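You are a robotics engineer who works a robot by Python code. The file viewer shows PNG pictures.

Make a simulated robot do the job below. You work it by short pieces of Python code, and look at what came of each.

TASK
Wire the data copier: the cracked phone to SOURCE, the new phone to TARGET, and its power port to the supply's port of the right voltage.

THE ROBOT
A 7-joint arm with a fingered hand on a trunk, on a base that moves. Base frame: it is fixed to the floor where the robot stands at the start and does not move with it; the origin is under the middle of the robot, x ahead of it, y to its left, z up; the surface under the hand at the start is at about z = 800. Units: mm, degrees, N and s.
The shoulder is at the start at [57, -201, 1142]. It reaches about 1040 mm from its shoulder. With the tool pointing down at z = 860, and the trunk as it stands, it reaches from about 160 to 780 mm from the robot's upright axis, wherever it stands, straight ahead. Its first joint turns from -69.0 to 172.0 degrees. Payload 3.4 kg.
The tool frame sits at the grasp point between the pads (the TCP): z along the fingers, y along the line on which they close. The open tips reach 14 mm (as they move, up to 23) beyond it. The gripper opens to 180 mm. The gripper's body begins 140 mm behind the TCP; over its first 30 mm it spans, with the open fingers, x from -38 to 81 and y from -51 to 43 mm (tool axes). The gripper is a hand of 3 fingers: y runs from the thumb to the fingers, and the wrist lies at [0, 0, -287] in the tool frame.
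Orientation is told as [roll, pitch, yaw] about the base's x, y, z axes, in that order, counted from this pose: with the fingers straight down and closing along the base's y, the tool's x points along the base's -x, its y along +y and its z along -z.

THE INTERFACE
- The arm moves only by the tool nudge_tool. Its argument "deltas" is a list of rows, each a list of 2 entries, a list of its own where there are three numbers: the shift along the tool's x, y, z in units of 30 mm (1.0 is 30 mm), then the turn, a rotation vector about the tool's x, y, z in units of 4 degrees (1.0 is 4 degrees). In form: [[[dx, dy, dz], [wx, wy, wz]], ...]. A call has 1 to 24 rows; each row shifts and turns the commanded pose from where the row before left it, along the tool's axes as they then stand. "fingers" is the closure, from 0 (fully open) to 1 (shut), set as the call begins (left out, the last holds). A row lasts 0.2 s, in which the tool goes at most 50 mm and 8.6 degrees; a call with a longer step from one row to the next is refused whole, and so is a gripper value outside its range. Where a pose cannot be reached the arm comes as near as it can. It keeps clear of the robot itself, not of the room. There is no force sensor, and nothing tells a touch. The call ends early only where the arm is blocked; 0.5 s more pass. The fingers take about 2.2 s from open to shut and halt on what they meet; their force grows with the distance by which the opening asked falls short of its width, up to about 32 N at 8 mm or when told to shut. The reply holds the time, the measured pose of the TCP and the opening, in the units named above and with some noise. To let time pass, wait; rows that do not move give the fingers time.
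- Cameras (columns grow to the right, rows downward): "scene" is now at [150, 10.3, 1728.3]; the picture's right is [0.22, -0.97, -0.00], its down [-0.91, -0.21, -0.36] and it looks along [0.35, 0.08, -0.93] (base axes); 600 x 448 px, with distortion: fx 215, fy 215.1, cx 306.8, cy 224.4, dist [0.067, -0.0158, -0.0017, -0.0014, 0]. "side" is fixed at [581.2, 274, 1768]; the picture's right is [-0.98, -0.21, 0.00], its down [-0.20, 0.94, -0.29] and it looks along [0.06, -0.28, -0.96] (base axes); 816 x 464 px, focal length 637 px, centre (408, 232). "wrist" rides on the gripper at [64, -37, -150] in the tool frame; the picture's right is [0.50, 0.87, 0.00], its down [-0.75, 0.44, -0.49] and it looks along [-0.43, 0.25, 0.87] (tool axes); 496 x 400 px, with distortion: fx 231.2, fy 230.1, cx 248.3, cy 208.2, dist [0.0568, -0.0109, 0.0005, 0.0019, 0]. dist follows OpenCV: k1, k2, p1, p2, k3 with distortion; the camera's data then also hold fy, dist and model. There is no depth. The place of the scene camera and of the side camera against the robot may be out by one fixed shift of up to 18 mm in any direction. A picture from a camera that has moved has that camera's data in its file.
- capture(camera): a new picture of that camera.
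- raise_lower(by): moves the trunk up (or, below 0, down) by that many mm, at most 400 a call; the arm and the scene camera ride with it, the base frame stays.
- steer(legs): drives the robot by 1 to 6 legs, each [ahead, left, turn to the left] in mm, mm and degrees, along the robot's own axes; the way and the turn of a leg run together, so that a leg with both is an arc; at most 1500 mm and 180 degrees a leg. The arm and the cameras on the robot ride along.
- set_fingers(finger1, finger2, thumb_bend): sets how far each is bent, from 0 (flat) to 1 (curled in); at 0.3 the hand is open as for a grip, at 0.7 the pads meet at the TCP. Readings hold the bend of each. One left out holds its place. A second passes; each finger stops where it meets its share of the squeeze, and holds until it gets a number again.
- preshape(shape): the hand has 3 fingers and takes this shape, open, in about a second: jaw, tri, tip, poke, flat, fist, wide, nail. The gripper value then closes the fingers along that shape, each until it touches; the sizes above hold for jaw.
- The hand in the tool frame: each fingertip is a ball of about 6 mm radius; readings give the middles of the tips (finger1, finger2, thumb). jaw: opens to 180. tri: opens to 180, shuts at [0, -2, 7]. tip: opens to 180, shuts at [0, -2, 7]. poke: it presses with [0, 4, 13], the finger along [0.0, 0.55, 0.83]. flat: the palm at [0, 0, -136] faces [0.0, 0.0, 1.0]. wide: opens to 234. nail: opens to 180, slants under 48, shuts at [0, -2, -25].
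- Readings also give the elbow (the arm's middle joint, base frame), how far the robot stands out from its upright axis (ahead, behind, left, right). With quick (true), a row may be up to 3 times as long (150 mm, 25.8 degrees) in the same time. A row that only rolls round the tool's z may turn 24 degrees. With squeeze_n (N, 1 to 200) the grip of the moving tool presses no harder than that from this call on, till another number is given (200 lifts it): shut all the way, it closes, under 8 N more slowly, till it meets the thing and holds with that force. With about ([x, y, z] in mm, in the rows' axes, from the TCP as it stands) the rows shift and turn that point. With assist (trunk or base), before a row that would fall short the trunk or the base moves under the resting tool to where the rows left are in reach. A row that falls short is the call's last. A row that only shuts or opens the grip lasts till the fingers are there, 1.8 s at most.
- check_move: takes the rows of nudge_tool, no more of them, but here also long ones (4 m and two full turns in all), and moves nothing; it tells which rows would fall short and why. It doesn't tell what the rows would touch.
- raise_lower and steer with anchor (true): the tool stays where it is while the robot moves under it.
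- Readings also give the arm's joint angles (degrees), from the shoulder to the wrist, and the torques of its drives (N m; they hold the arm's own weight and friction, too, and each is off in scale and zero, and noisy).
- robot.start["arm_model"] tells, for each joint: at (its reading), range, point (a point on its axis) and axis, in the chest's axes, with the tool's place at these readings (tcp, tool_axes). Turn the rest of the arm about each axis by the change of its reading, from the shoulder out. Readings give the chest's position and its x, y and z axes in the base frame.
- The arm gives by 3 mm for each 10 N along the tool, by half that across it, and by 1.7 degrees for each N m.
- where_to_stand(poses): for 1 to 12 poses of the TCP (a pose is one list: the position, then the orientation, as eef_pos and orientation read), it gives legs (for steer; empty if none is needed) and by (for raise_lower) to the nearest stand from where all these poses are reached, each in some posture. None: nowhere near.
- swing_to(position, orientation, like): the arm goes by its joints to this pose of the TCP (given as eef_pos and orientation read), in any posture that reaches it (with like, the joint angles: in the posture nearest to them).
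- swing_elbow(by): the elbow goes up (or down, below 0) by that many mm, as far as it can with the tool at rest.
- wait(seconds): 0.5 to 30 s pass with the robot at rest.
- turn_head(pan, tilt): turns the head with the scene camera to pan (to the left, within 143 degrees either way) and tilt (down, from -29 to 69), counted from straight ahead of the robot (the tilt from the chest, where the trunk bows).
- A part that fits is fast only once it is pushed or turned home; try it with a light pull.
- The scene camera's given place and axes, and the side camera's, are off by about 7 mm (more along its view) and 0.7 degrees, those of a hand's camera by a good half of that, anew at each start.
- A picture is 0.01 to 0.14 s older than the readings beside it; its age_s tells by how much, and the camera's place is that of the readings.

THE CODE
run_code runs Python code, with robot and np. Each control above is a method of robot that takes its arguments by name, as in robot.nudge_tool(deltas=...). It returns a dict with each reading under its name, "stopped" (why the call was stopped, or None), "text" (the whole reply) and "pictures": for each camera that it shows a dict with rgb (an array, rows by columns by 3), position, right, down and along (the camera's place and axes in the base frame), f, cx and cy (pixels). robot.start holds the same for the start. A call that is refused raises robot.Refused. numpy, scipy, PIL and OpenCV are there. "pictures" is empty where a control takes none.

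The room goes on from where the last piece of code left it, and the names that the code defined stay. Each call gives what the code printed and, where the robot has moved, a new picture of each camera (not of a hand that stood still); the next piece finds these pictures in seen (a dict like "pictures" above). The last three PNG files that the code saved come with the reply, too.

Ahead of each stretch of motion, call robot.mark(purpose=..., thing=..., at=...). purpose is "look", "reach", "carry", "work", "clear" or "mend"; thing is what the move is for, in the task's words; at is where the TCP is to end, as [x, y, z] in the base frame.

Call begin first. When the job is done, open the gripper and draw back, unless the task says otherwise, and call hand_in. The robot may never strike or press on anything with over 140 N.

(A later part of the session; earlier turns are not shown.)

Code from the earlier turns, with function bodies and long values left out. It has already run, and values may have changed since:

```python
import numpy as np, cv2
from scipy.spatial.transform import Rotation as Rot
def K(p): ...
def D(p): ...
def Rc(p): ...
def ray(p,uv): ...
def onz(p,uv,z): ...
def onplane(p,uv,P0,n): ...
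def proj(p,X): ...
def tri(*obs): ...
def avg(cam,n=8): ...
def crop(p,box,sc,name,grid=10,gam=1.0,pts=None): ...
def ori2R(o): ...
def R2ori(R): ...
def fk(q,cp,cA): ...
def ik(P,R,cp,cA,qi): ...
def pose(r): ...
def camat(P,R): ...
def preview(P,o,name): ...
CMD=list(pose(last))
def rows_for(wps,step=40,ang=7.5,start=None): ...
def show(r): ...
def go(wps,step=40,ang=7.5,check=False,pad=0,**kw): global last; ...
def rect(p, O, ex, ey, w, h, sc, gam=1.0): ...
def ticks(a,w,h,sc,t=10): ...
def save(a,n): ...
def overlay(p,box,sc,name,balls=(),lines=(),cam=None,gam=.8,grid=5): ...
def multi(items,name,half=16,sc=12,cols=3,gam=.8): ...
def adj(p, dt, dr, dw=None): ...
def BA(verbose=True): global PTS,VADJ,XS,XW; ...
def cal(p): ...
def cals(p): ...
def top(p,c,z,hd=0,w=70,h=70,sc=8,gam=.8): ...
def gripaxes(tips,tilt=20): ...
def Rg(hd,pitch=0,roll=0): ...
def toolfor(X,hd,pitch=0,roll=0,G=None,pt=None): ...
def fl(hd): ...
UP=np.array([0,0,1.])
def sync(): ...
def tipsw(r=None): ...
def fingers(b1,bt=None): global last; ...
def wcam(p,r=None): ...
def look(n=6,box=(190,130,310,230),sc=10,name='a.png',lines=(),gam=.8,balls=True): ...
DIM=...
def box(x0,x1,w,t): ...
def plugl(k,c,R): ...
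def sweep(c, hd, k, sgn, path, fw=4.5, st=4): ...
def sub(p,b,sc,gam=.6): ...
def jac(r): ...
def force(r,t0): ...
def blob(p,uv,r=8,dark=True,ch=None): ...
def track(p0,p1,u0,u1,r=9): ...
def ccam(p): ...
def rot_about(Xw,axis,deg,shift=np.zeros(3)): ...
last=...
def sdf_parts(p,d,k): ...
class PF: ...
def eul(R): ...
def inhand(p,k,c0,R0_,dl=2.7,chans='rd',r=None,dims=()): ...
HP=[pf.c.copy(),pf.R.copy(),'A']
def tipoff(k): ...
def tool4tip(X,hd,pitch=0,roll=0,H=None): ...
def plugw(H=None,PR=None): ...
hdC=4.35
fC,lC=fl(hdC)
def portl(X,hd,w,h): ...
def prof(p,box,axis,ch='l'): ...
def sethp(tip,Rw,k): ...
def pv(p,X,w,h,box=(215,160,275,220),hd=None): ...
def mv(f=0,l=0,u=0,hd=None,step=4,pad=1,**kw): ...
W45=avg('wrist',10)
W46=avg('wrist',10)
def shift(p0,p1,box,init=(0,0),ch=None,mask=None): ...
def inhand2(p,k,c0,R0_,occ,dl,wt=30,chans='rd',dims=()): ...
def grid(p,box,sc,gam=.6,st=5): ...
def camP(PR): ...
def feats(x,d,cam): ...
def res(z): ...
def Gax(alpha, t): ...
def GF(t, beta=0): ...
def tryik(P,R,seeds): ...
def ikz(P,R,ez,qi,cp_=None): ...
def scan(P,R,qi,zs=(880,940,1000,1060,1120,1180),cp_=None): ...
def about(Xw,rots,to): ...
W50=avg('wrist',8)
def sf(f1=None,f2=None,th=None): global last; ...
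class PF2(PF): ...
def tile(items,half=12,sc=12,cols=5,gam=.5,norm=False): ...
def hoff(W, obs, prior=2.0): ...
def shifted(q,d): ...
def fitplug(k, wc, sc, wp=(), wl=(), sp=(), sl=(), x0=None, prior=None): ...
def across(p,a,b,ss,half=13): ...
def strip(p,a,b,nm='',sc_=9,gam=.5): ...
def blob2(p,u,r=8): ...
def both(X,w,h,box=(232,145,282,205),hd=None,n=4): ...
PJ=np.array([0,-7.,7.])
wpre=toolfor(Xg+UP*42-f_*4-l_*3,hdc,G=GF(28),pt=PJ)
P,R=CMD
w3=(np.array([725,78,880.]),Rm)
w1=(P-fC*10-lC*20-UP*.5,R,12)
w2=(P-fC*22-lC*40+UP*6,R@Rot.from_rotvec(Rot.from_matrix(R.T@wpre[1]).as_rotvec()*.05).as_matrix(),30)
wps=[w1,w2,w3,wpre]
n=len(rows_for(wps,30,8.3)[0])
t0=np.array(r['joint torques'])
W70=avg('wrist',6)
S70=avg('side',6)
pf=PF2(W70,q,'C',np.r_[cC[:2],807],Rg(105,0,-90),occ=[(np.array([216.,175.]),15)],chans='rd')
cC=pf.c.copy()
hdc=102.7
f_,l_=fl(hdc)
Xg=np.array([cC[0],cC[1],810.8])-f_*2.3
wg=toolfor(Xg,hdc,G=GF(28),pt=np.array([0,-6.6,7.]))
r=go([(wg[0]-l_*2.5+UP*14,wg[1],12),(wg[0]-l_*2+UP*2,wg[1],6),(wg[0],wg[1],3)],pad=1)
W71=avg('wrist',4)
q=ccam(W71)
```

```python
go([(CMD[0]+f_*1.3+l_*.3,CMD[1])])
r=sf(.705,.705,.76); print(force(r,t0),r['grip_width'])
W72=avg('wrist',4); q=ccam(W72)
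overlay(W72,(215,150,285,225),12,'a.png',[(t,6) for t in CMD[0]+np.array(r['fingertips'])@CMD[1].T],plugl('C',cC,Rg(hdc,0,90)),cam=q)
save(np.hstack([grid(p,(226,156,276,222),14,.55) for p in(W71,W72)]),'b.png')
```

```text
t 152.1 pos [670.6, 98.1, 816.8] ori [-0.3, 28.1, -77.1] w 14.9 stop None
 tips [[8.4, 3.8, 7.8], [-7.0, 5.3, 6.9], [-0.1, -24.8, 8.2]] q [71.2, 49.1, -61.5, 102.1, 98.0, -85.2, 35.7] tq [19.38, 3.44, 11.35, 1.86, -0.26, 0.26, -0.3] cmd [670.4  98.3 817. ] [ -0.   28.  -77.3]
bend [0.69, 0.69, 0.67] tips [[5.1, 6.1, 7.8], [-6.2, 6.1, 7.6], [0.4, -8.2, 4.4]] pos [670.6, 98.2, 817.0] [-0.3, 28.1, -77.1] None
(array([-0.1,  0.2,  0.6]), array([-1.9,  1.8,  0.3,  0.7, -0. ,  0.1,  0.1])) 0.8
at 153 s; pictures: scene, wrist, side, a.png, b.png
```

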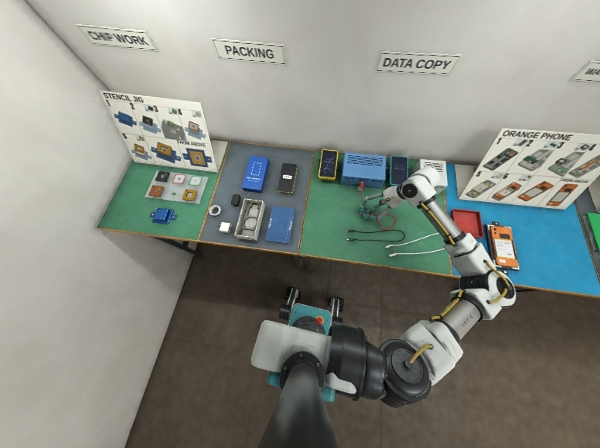

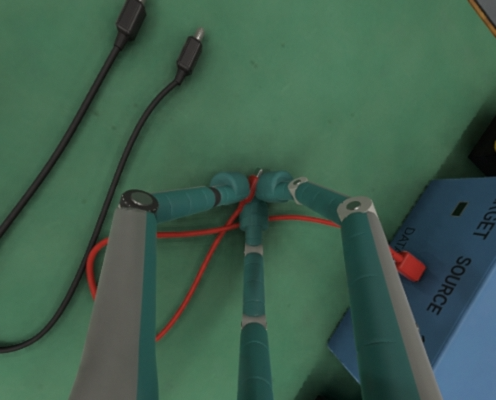

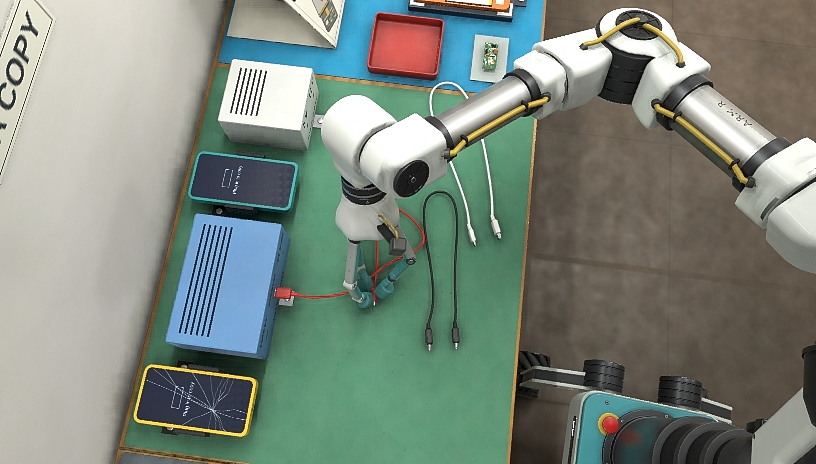

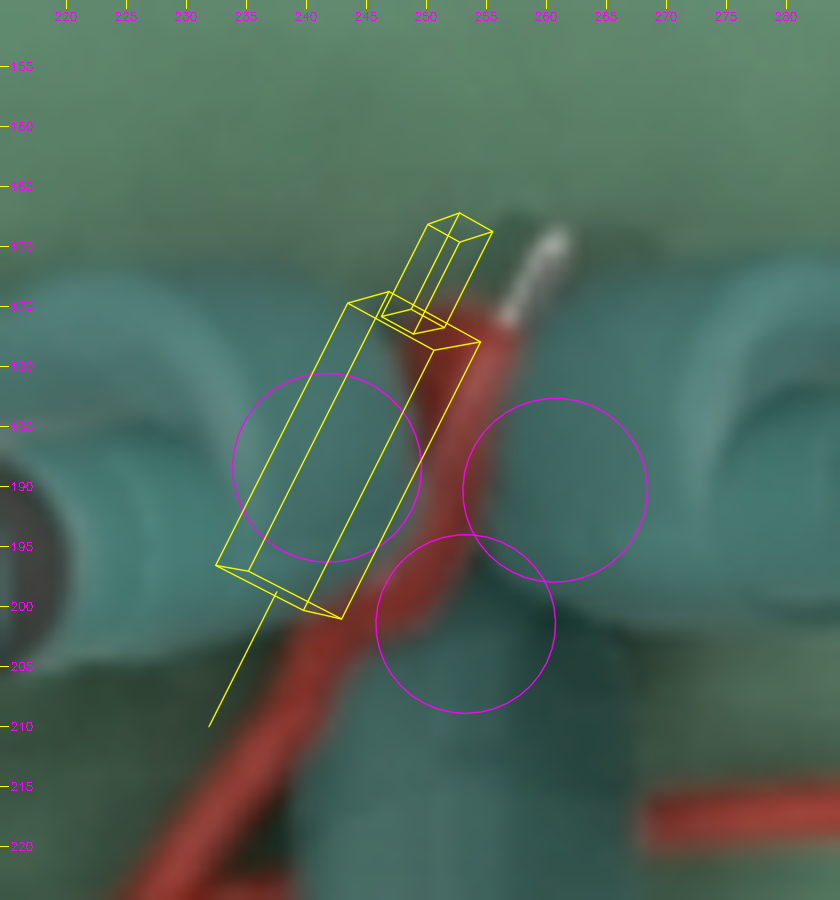

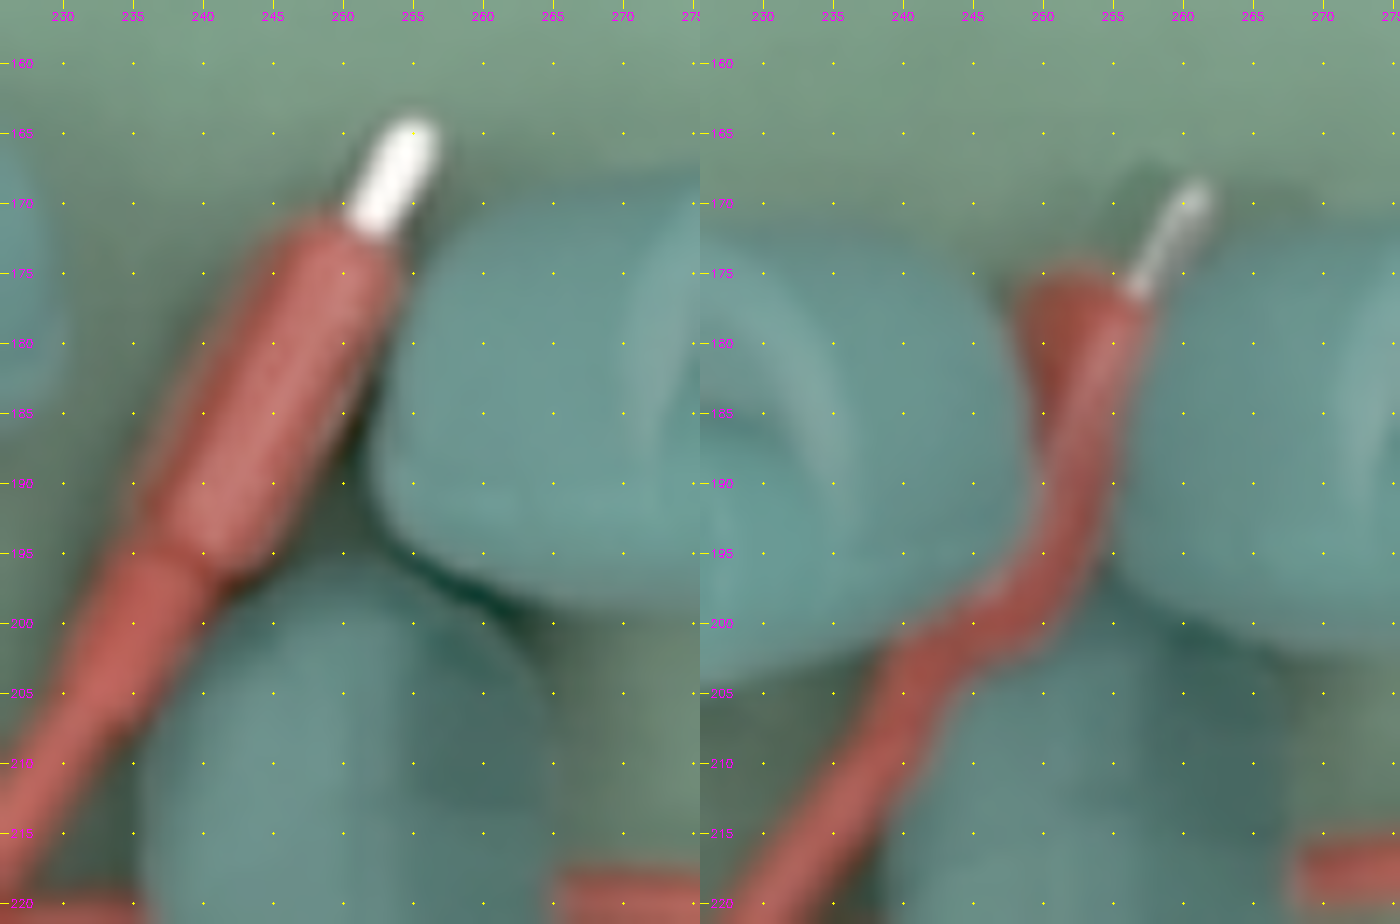

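```python
S72=avg('side',8); s=cals(S72)
A=top(s,[868,304],849,hd=4.35,w=110,h=190,sc=4.5); B=top(s,[897,-19],849,hd=4.35,w=110,h=190,sc=4.5); C=top(s,[880,-160],880,hd=4.35,w=130,h=190,sc=4.5)
save(np.hstack([A,B,C]),'a.png')
save(np.vstack([np.hstack([grid(W46,(0,165,110,235),7,.6,10),grid(W46,(370,170,480,240),7,.6,10)]),np.hstack([grid(W45,(0,165,110,235),7,.6,10),grid(W50,(270,220,380,290),7,.6,10)])]),'b.png')
```

```text
at 153 s; pictures: a.png, b.png
```

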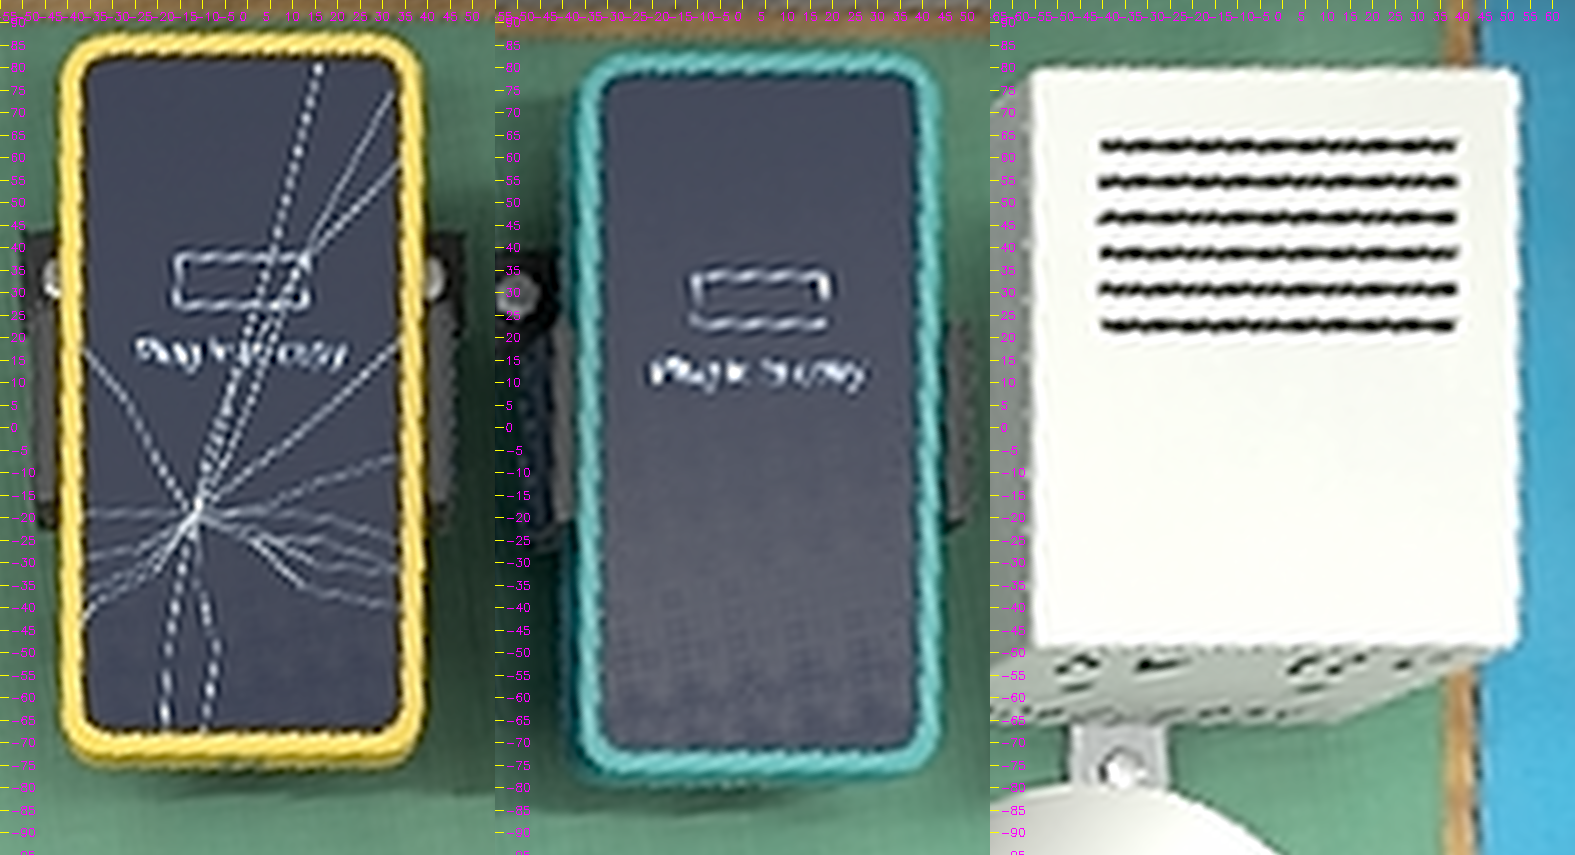

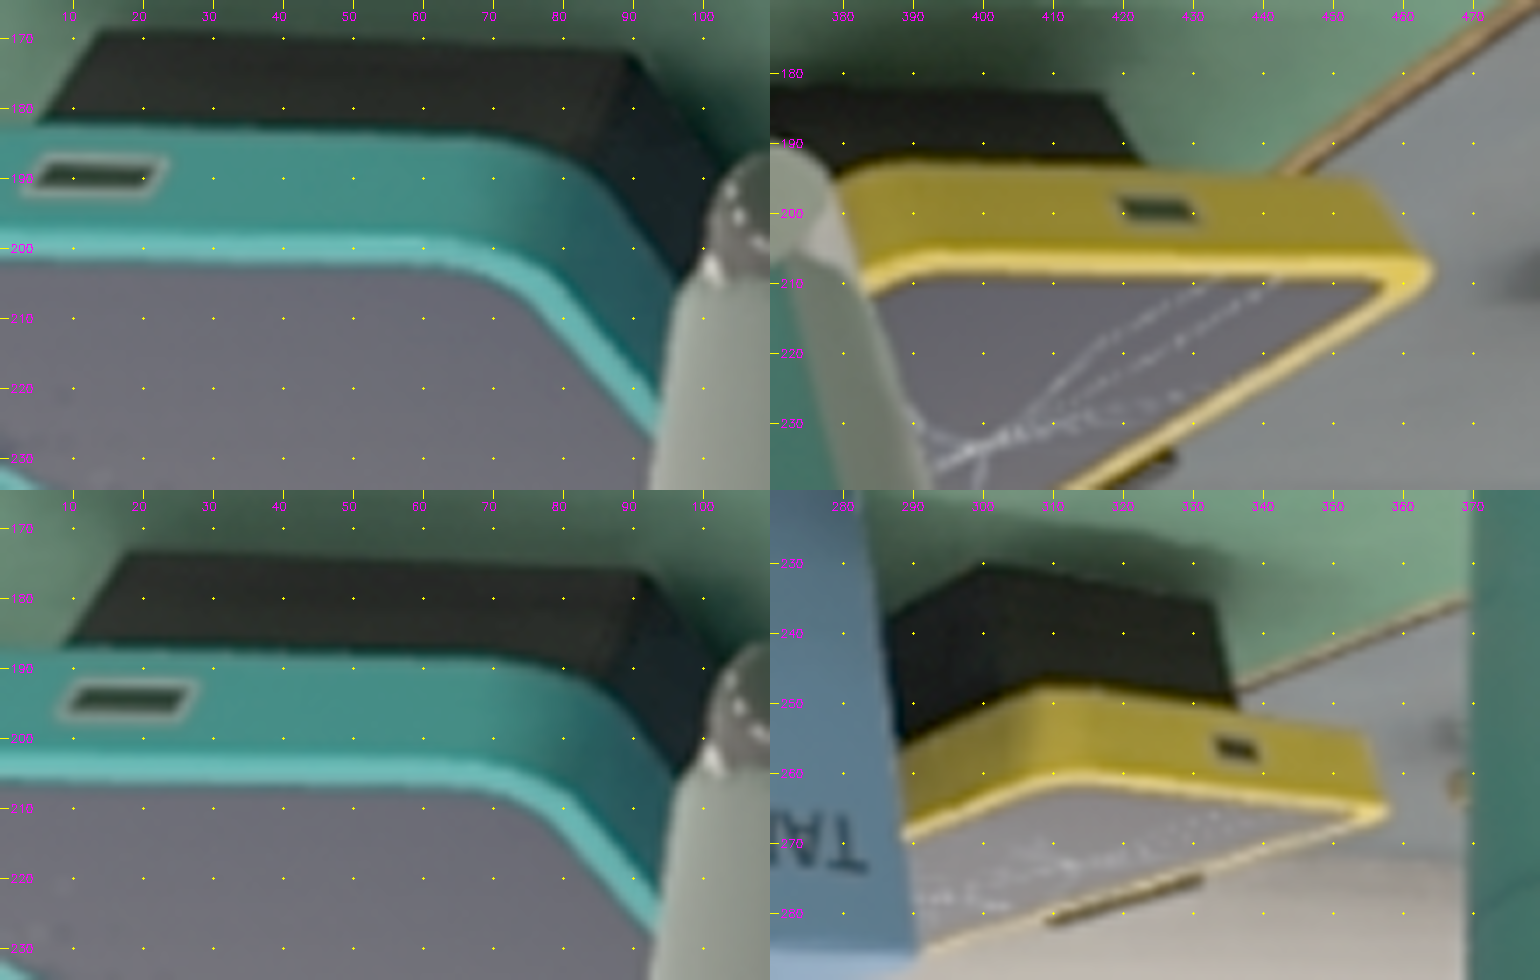

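```python
class PF3(PF):
    def setmask(s_):
        B=s_.render(s_.c,s_.R); m=(B[...,0]+B[...,5]+B[...,7])>.3
        w=cv2.dilate(m.astype(np.uint8),cv2.getStructuringElement(cv2.MORPH_ELLIPSE,(7,7))).astype(np.uint8)
        for poly in s_.occ:
            mk=np.zeros_like(w); cv2.fillPoly(mk,[np.round(np.array(poly)-s_.box[:2]).astype(np.int32)],1); w[mk>0]=0
        s_.w=w.ravel()>0
q=ccam(W72)
occ=[[(225,168),(244,171),(248,177),(251,185),(251,193),(247,199),(240,202),(225,206)],[(275,170),(262,173),(257,179),(254,186),(253,194),(256,200),(275,202)],[(228,213),(240,213),(240,225),(222,225)]]
pf=PF3(W72,q,'C',cC-l_*4,Rg(hdc,0,-74),occ=occ,chans='rd')
pf.fit(lambda c,R:np.array([(c[2]-807.3)*10,eul(R)[1]*1.5])); pf.show('a.png'); print(pf.c,eul(pf.R),pf.rms)
def nfrom(r=None):
    t=np.array((r or last)['fingertips']); w=t[0]-t[1]; w/=np.linalg.norm(w); v=(t[0]+t[1])/2-t[2]; v-=w*(v@w); return v/np.linalg.norm(v)
print('normal from tips',nfrom(),'from fit',-(CMD[1].T@pf.R)[:,2],'axis',(CMD[1].T@pf.R)[:,0])
print((CMD[0]+np.array(last['fingertips'])@CMD[1].T-pf.c)@pf.R)
```

```text
[666.64 101.99 807.44] [101.14  -1.52 -72.75] 14.11597857664179
normal from tips [-0.    0.97  0.23] from fit [-0.17  0.95  0.25] axis [0.87 0.03 0.49]
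[[ 3.82 -7.54 -6.9 ]
 [-6.11 -2.47 -8.77]
 [-2.33 -3.95  6.79]]
at 153 s; pictures: a.png
```

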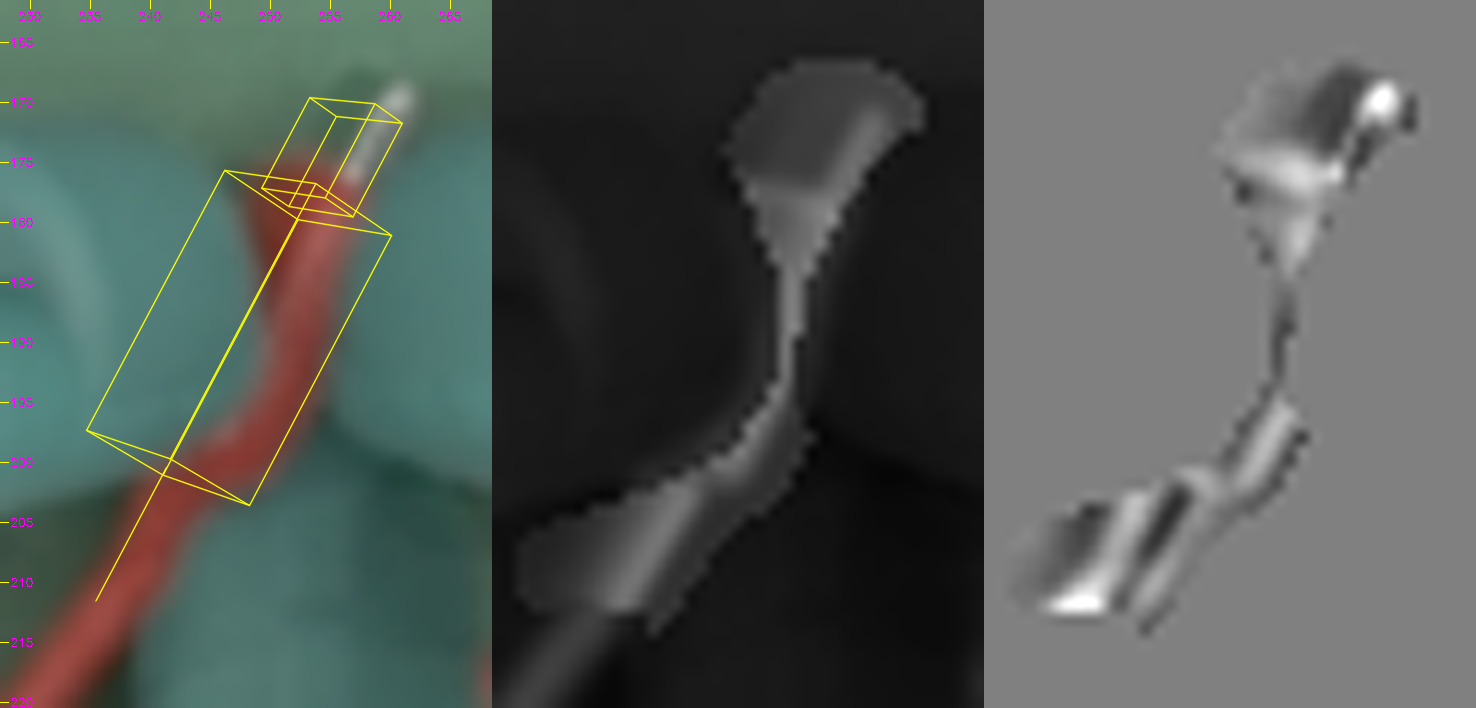

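```python
Rw=Rg(101.5,-1,-72); sethp(pf.c+Rw[:,0]*(tipoff('C')+1.6)-l_*.3,Rw,'C'); print(HP[0])
Y=PTS['Y']; tp,e=plugw()
wps=[tool4tip(tp+f_*10+UP*14,101.5,-1,-70)+(9,),tool4tip([672,205,845],78,0,-52),tool4tip([722,275,858],35,0,-22),tool4tip(Y-fC*34+UP*9,hdC+4,0,-3),tool4tip(Y-fC*22+UP*3,hdC,0,0)+(7,)]
print(len(rows_for(wps,24,7)[0])); go(wps,step=24,ang=7,check=True)
robot.mark(purpose='carry',thing='red cable, phone plug to the cracked phone',at=list(map(float,wps[-1][0])))
r=go(wps,step=24,ang=7); print(r['elbow'],nfrom()); t0=np.array(r['joint torques'])
W73,S73=both(Y,9.3,3.5,box=(226,135,290,216),n=6)
```

```text
[ 0.85 -2.5  11.29]
22
22 every row is in reach
fingertips at the last pose, as now bent (base frame): [[758.0, 288.0, 840.0], [747.0, 293.0, 838.0], [750.0, 292.0, 853.0]]
t 158.2 pos [749.2, 284.3, 846.7] ori [-74.9, 9.5, 157.2] w 0.8 stop None
 tips [[5.1, 6.1, 7.8], [-6.2, 6.1, 7.6], [-0.4, -9.0, 3.5]] q [52.0, 45.2, -62.3, 109.8, 83.8, -20.3, 144.5] tq [16.72, 4.52, 11.24, 4.63, -0.64, 0.8, -0.22] cmd [748.9 285.1 846.3] [-74.7   9.6 156.8]
[354.5, -209.1, 946.9] [-0.    0.96  0.27]
at 158 s; pictures: scene, wrist, side, a.png, c.png
```

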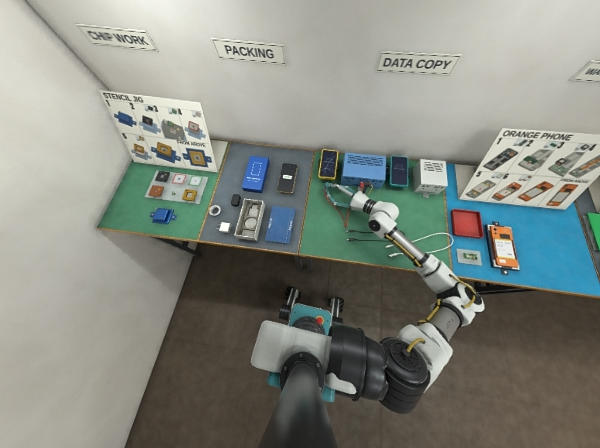

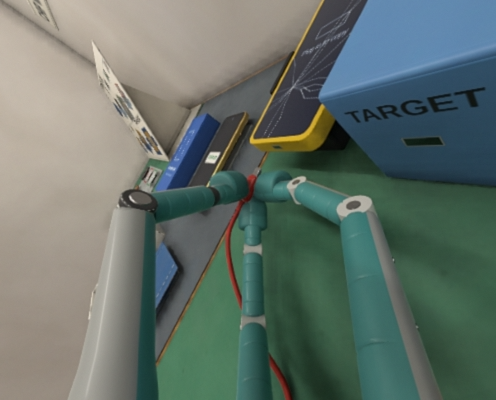

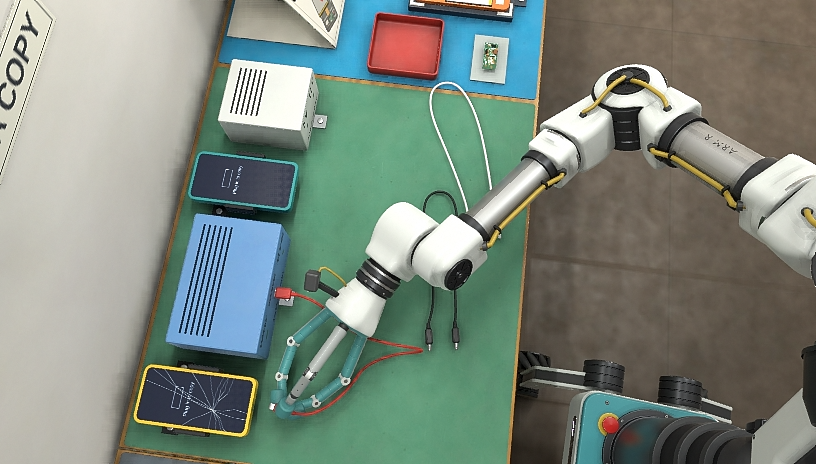

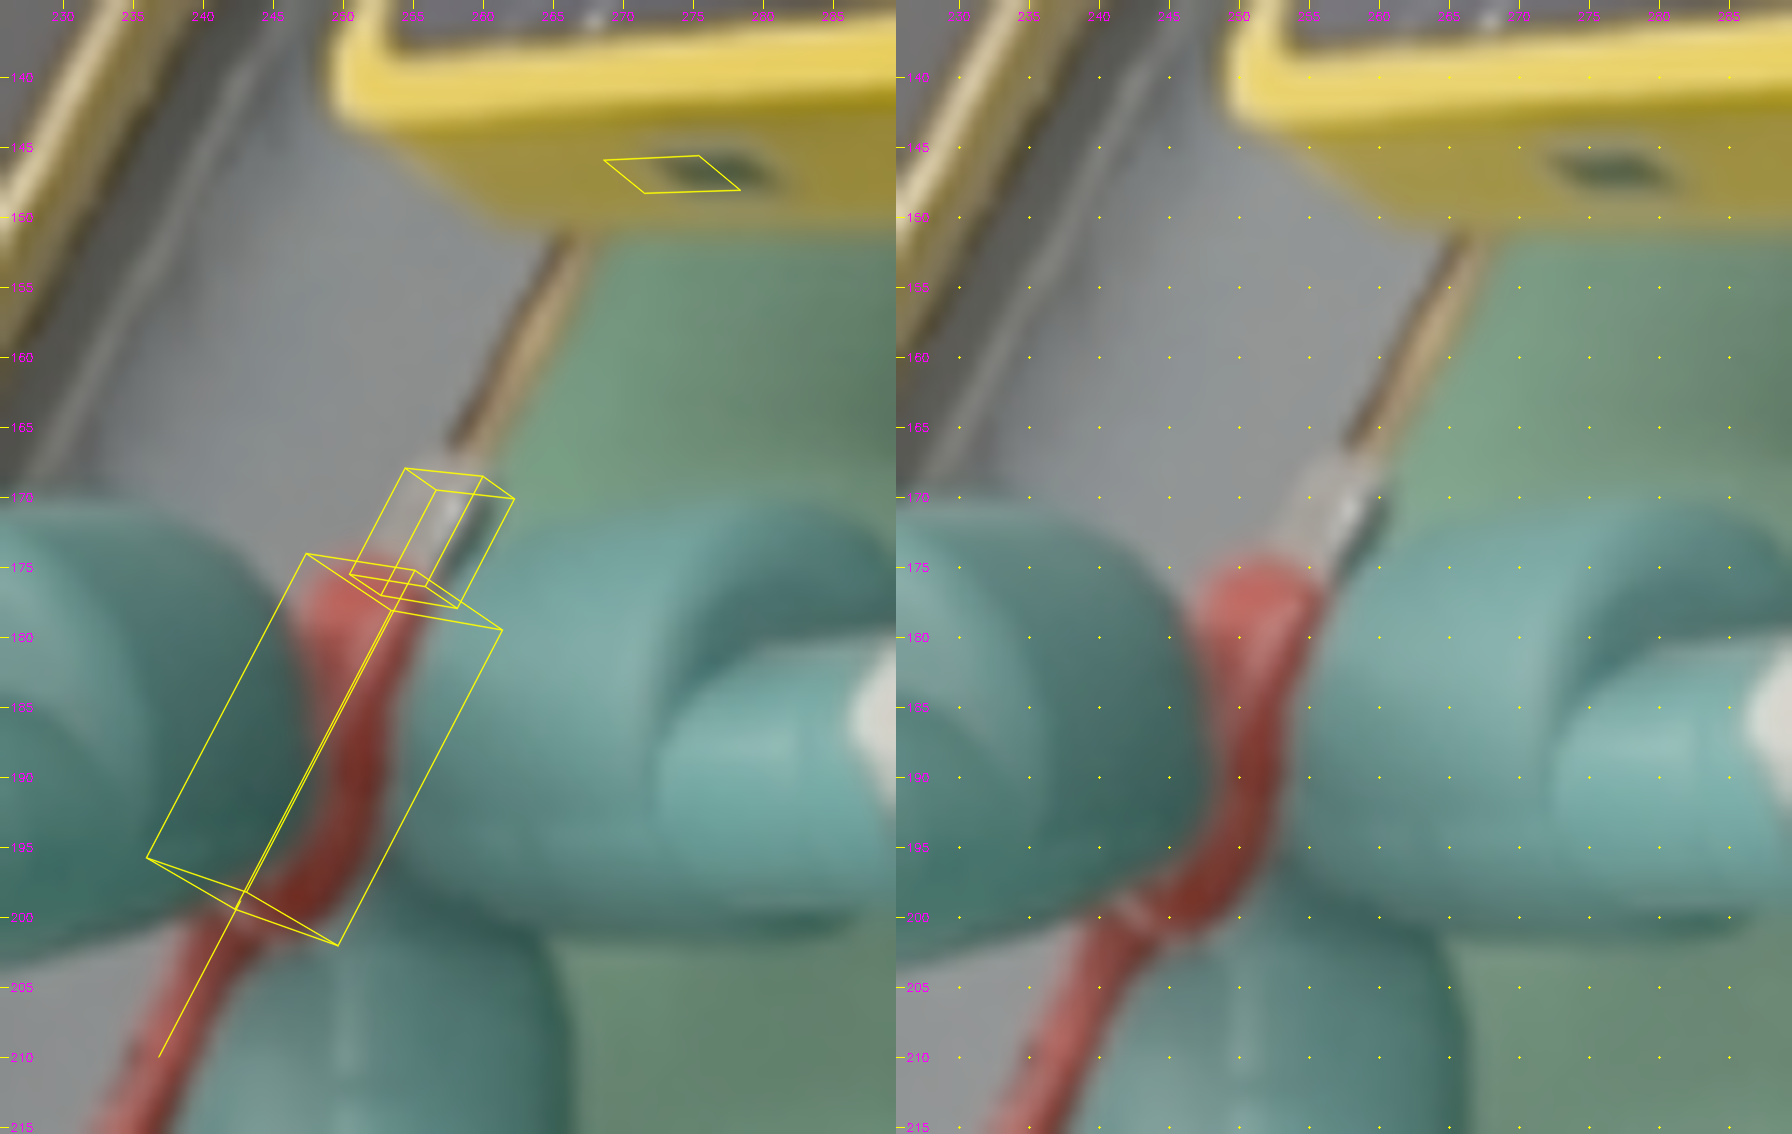

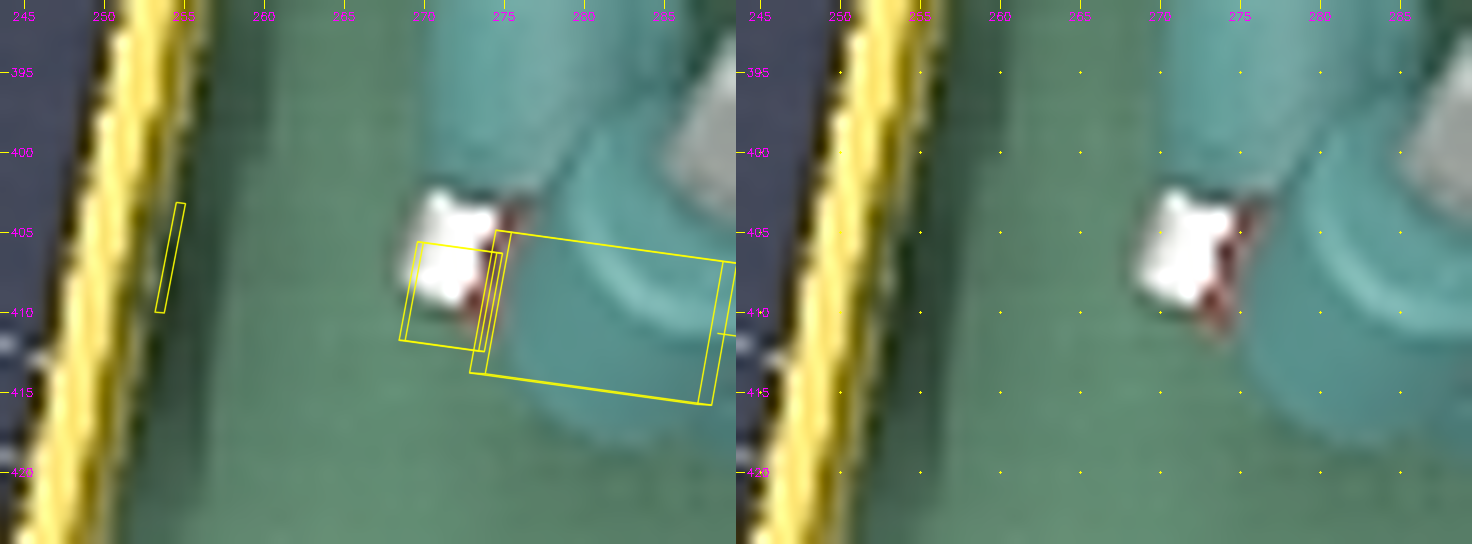

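```python
S73=avg('side',12); s=cals(S73)
save(grid(S73,(244,384,324,428),16,.8),'a.png')
save(top(s,[755,290],845,hd=4.35,w=90,h=110,sc=8),'b.png')
crop(S73,(230,270,450,440),5,'c.png',grid=20)
```

```text
at 158 s; pictures: a.png, b.png, c.png
```

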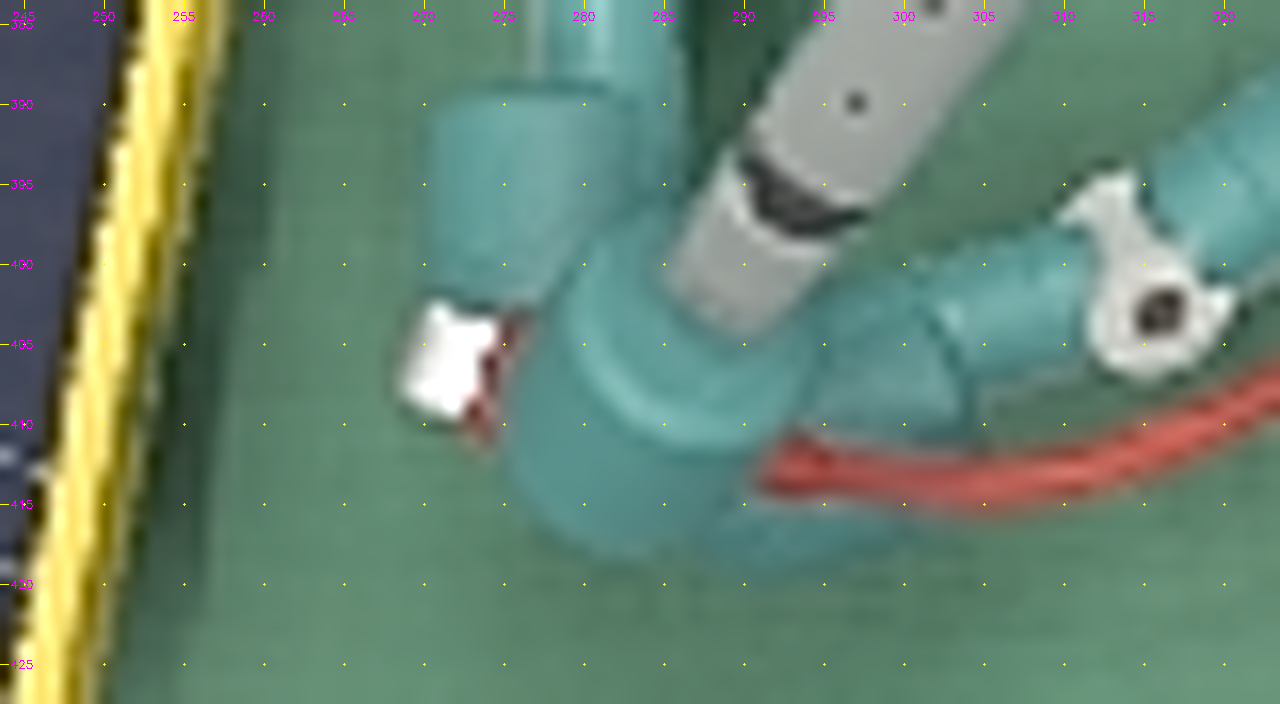

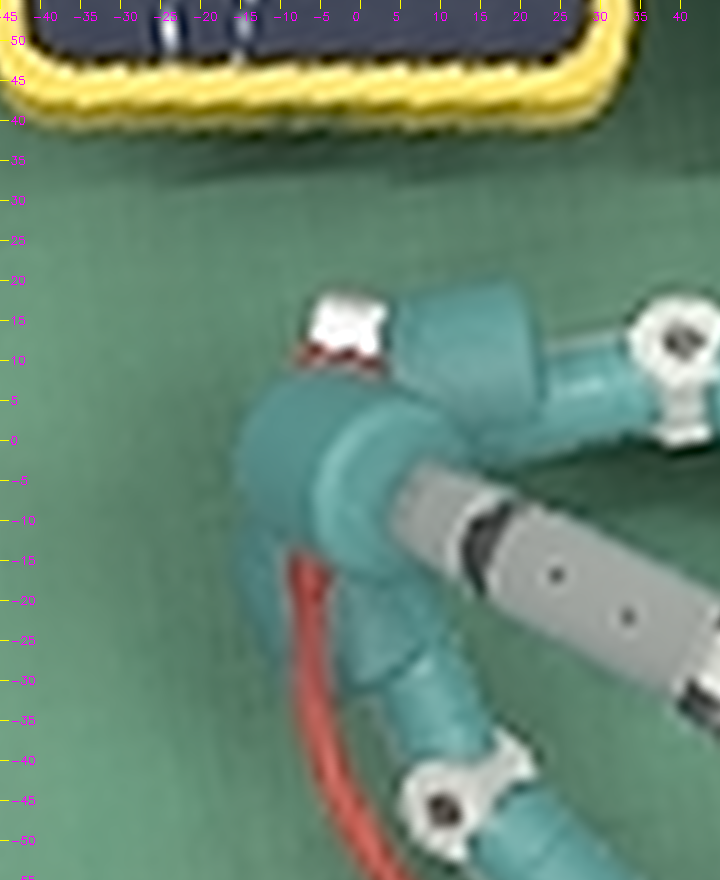

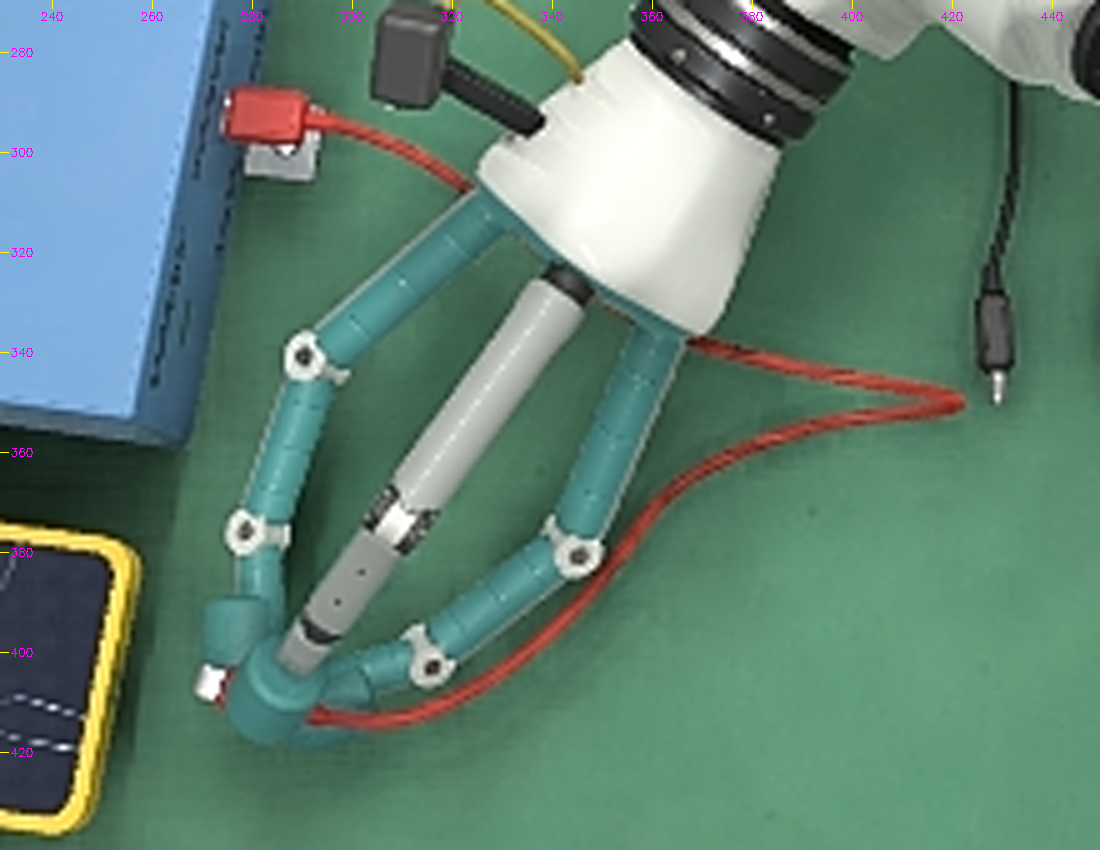

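```python
W73=avg('wrist',12)
save(np.hstack([grid(W73,(232,160,268,216),18,.7),strip(W73,(243,199.5),(255,176),'W73',sc_=16,gam=.7)[:1008].tolist() if False else grid(W73,(256,136,292,192),18,.7)]),'a.png')
save(np.hstack([strip(W71,(239.5,195.5),(250.7,172.5),'W71',sc_=16,gam=.7),strip(W73,(243,199.5),(255,176),'W73',sc_=16,gam=.7)]),'b.png')
q=ccam(W73); bY=blob2(W73,(276.5,146.5),5); bL=blob2(W73,(423,141),14); print(bY,proj(q,Y),bL,proj(q,PTS['L']))
print((q['position']-Y)@np.array([fC,lC,UP]).T)
# phone centre line from above
s=cals(S73); a=rect(s,[Y[0]+30*fC[0],Y[1]+30*fC[1],849],-lC,fC,110,30,10).astype(float); y=(a[...,0]-a[...,2]).mean(0); xs=(np.arange(len(y))+.5)/10-55
for m in (xs<0,xs>0): w=np.clip(y[m]-40,0,None); print((w*xs[m]).sum()/w.sum())
```

```text
[276.86 146.8 ] [273.4  146.97] [423.48 141.11] [418.5  137.28]
[ -64.31 -157.89   94.5 ]
-39.229378238855276
36.75704436320983
at 158 s; pictures: a.png, b.png
```

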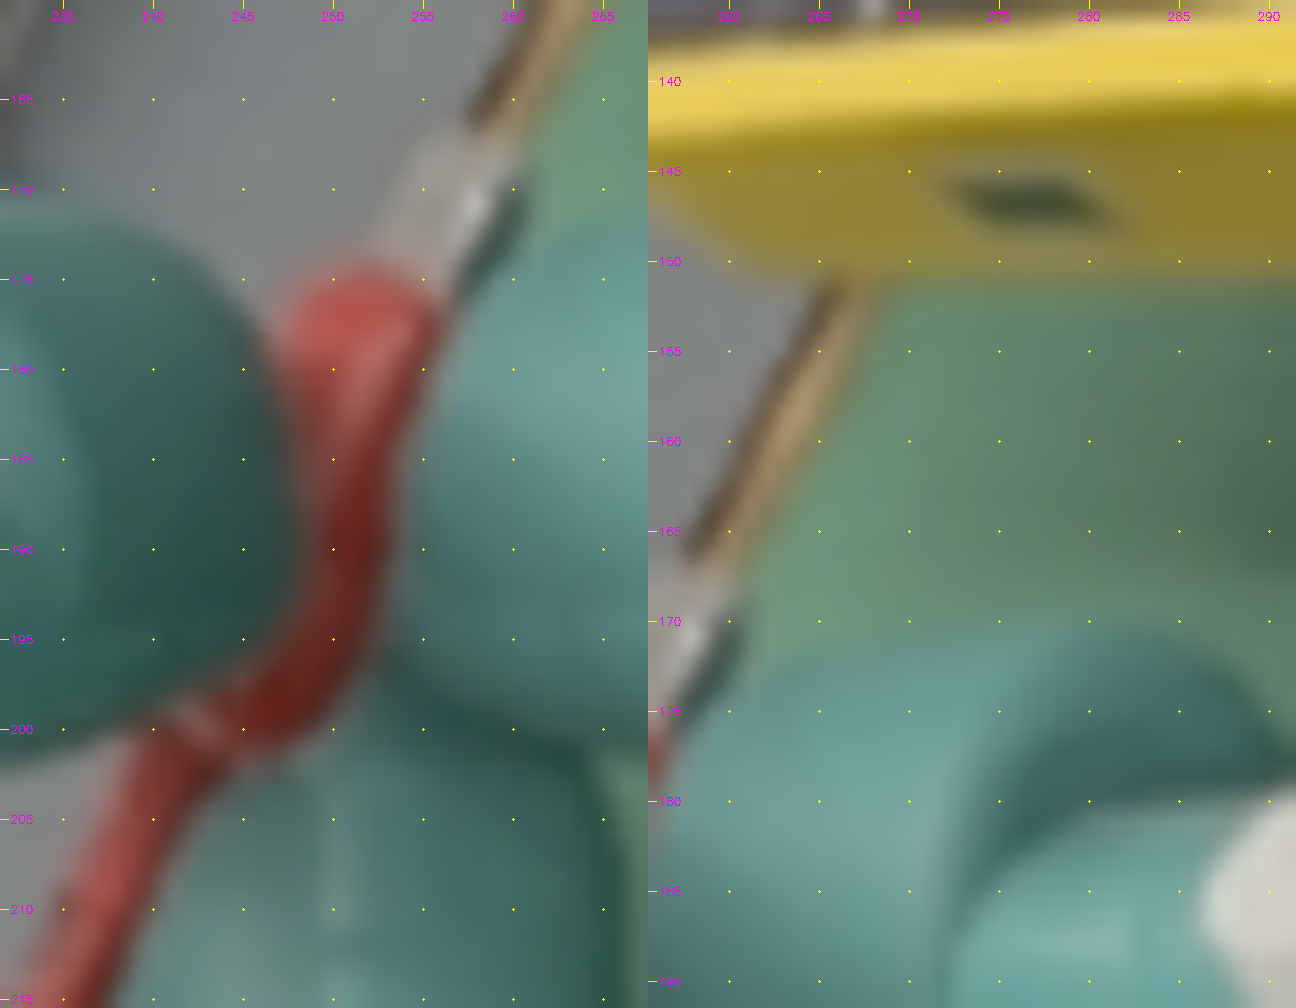

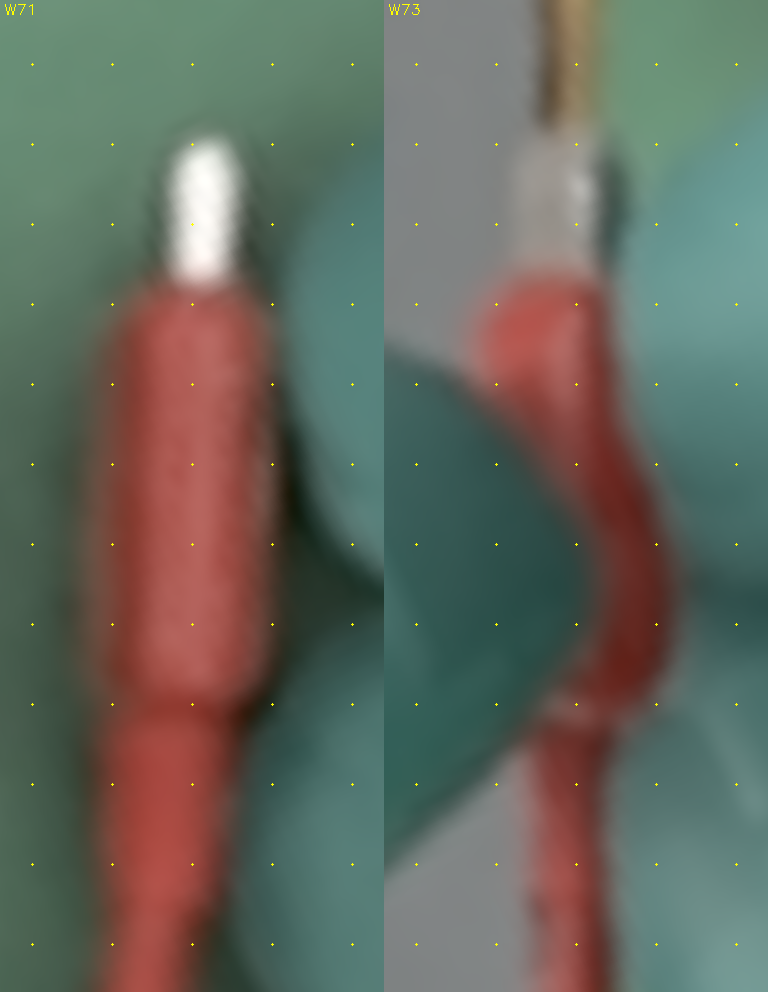

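```python
Yt=Y+lC*1.2
d73,e=hoff(W73,[(Yt,bY)]); print(d73@np.array([fC,lC,UP]).T,e)
dd,e=hoff(W73,[(Yt,bY),(PTS['L'],bL)]); print(dd@np.array([fC,lC,UP]).T,e)
def cfeat(k='C'):
    d=DIM[k]; L2=d['L']/2
    return L2,((0,0,0),(-20,0,0))
L2,ax=cfeat()
def sil(k,part,side,e=28):
    # silhouette line of the rounded section as seen from elevation e; side=+1 far/top, -1 near/bottom
    d=DIM[k]; W,T,r=(d['W'],d['T'],2.5) if part=='b' else (d['sw'],d['st'],1.25 if k=='C' else .8); e=np.radians(e)
    y=side*(W/2-r+r*np.sin(e)); z=side*(T/2-r+r*np.cos(e)); return (0,y,z),(10,y,z)
for d_ in (d73,dd):
    wc=shifted(ccam(W73),d_); sc=cals(S73)
    x73=fitplug('C',wc,sc,wl=[(*ax,(240.4,203.3)),(*ax,(237.6,209)),(*sil('C','s',1),(253.3,170)),(*sil('C','s',-1),(260.6,172.6)),(*sil('C','b',1),(246.8,178)),(*sil('C','b',-1),(252.2,195.5)),((L2+7,-3,0),(L2+7,3,0),(257.3,167.3)),((L2,-3,3.4),(L2,3,3.4),(251.5,174.4))],
      sp=[((L2+7,0,0),(269.2,405.5)),((L2,0,3.4),(274.0,406.7))],sl=[(*ax,(293,412.5))],x0=[*(Y-fC*22),0,0,0],prior=lambda x:[x[5]/5])
    print((x73[:3]-Yt)@np.array([fC,lC,UP]).T)
```

```text
[-1.57  2.05  2.26] [-0.21  0.   -0.86  0.96  1.13]
[-1.3   0.05  4.25] [-0.21  5.66 -0.05 -3.06 -0.65 -0.02  2.12]
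tip [769.57 292.48 851.66] hd,pitch,roll [-3.88  5.11  1.64] sd [0.23 0.61 0.42 1.44 1.04 2.97] res [ 0.4  0.1 -1.1  0.2  1.1  0.3 -0.6 -0.7  1.9  0.5  1.6  0.8  0.1  0.3]
[-24.03  -5.22   8.76]
tip [770.2  292.35 852.6 ] hd,pitch,roll [-4.05  5.24  2.37] sd [0.23 0.61 0.43 1.41 1.03 3.03] res [ 0.4  0.1 -1.   0.2  1.   0.4 -0.2 -0.4  0.9  0.1  0.7  0.4  0.   0.5]
[-23.42  -5.4    9.7 ]
at 158 s; pictures: none, as the robot has not moved
```

```python
wc=shifted(ccam(W73),d73)
x73=np.array([769.57,292.48,851.66,-3.9,5.1,0.])
Yq=Yt-d73; sethp(x73[:3]-d73,Rg(*x73[3:]),'C')
hdY=hdC-6
w=tool4tip(Yq-fC*5.5,hdY,0,0)
robot.mark(purpose='work',thing='red cable, plug into the cracked phone',at=list(map(float,tool4tip(Yq+fC*6,hdY,0,0)[0])))
r=go([tool4tip(Yq-fC*12+UP*1,hdY,0,0),w],step=5,pad=1); t0=np.array(r['joint torques'])
W74,S74=both(Yq,9.3,3.5,box=(234,150,280,212),n=6)
```

```text
t 159.6 pos [766.1, 290.8, 839.8] ori [-72.9, 4.9, 159.5] w 0.8 stop None
 tips [[5.1, 6.1, 7.8], [-6.2, 6.1, 7.6], [-0.4, -9.0, 3.5]] q [55.9, 42.2, -61.8, 103.2, 96.2, -26.5, 137.6] tq [18.95, 3.57, 11.52, 4.38, -0.36, 0.55, -0.31] cmd [767.1 290.8 839.5] [-73.    4.8 159.3]
at 160 s; pictures: scene, wrist, side, a.png, c.png
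```

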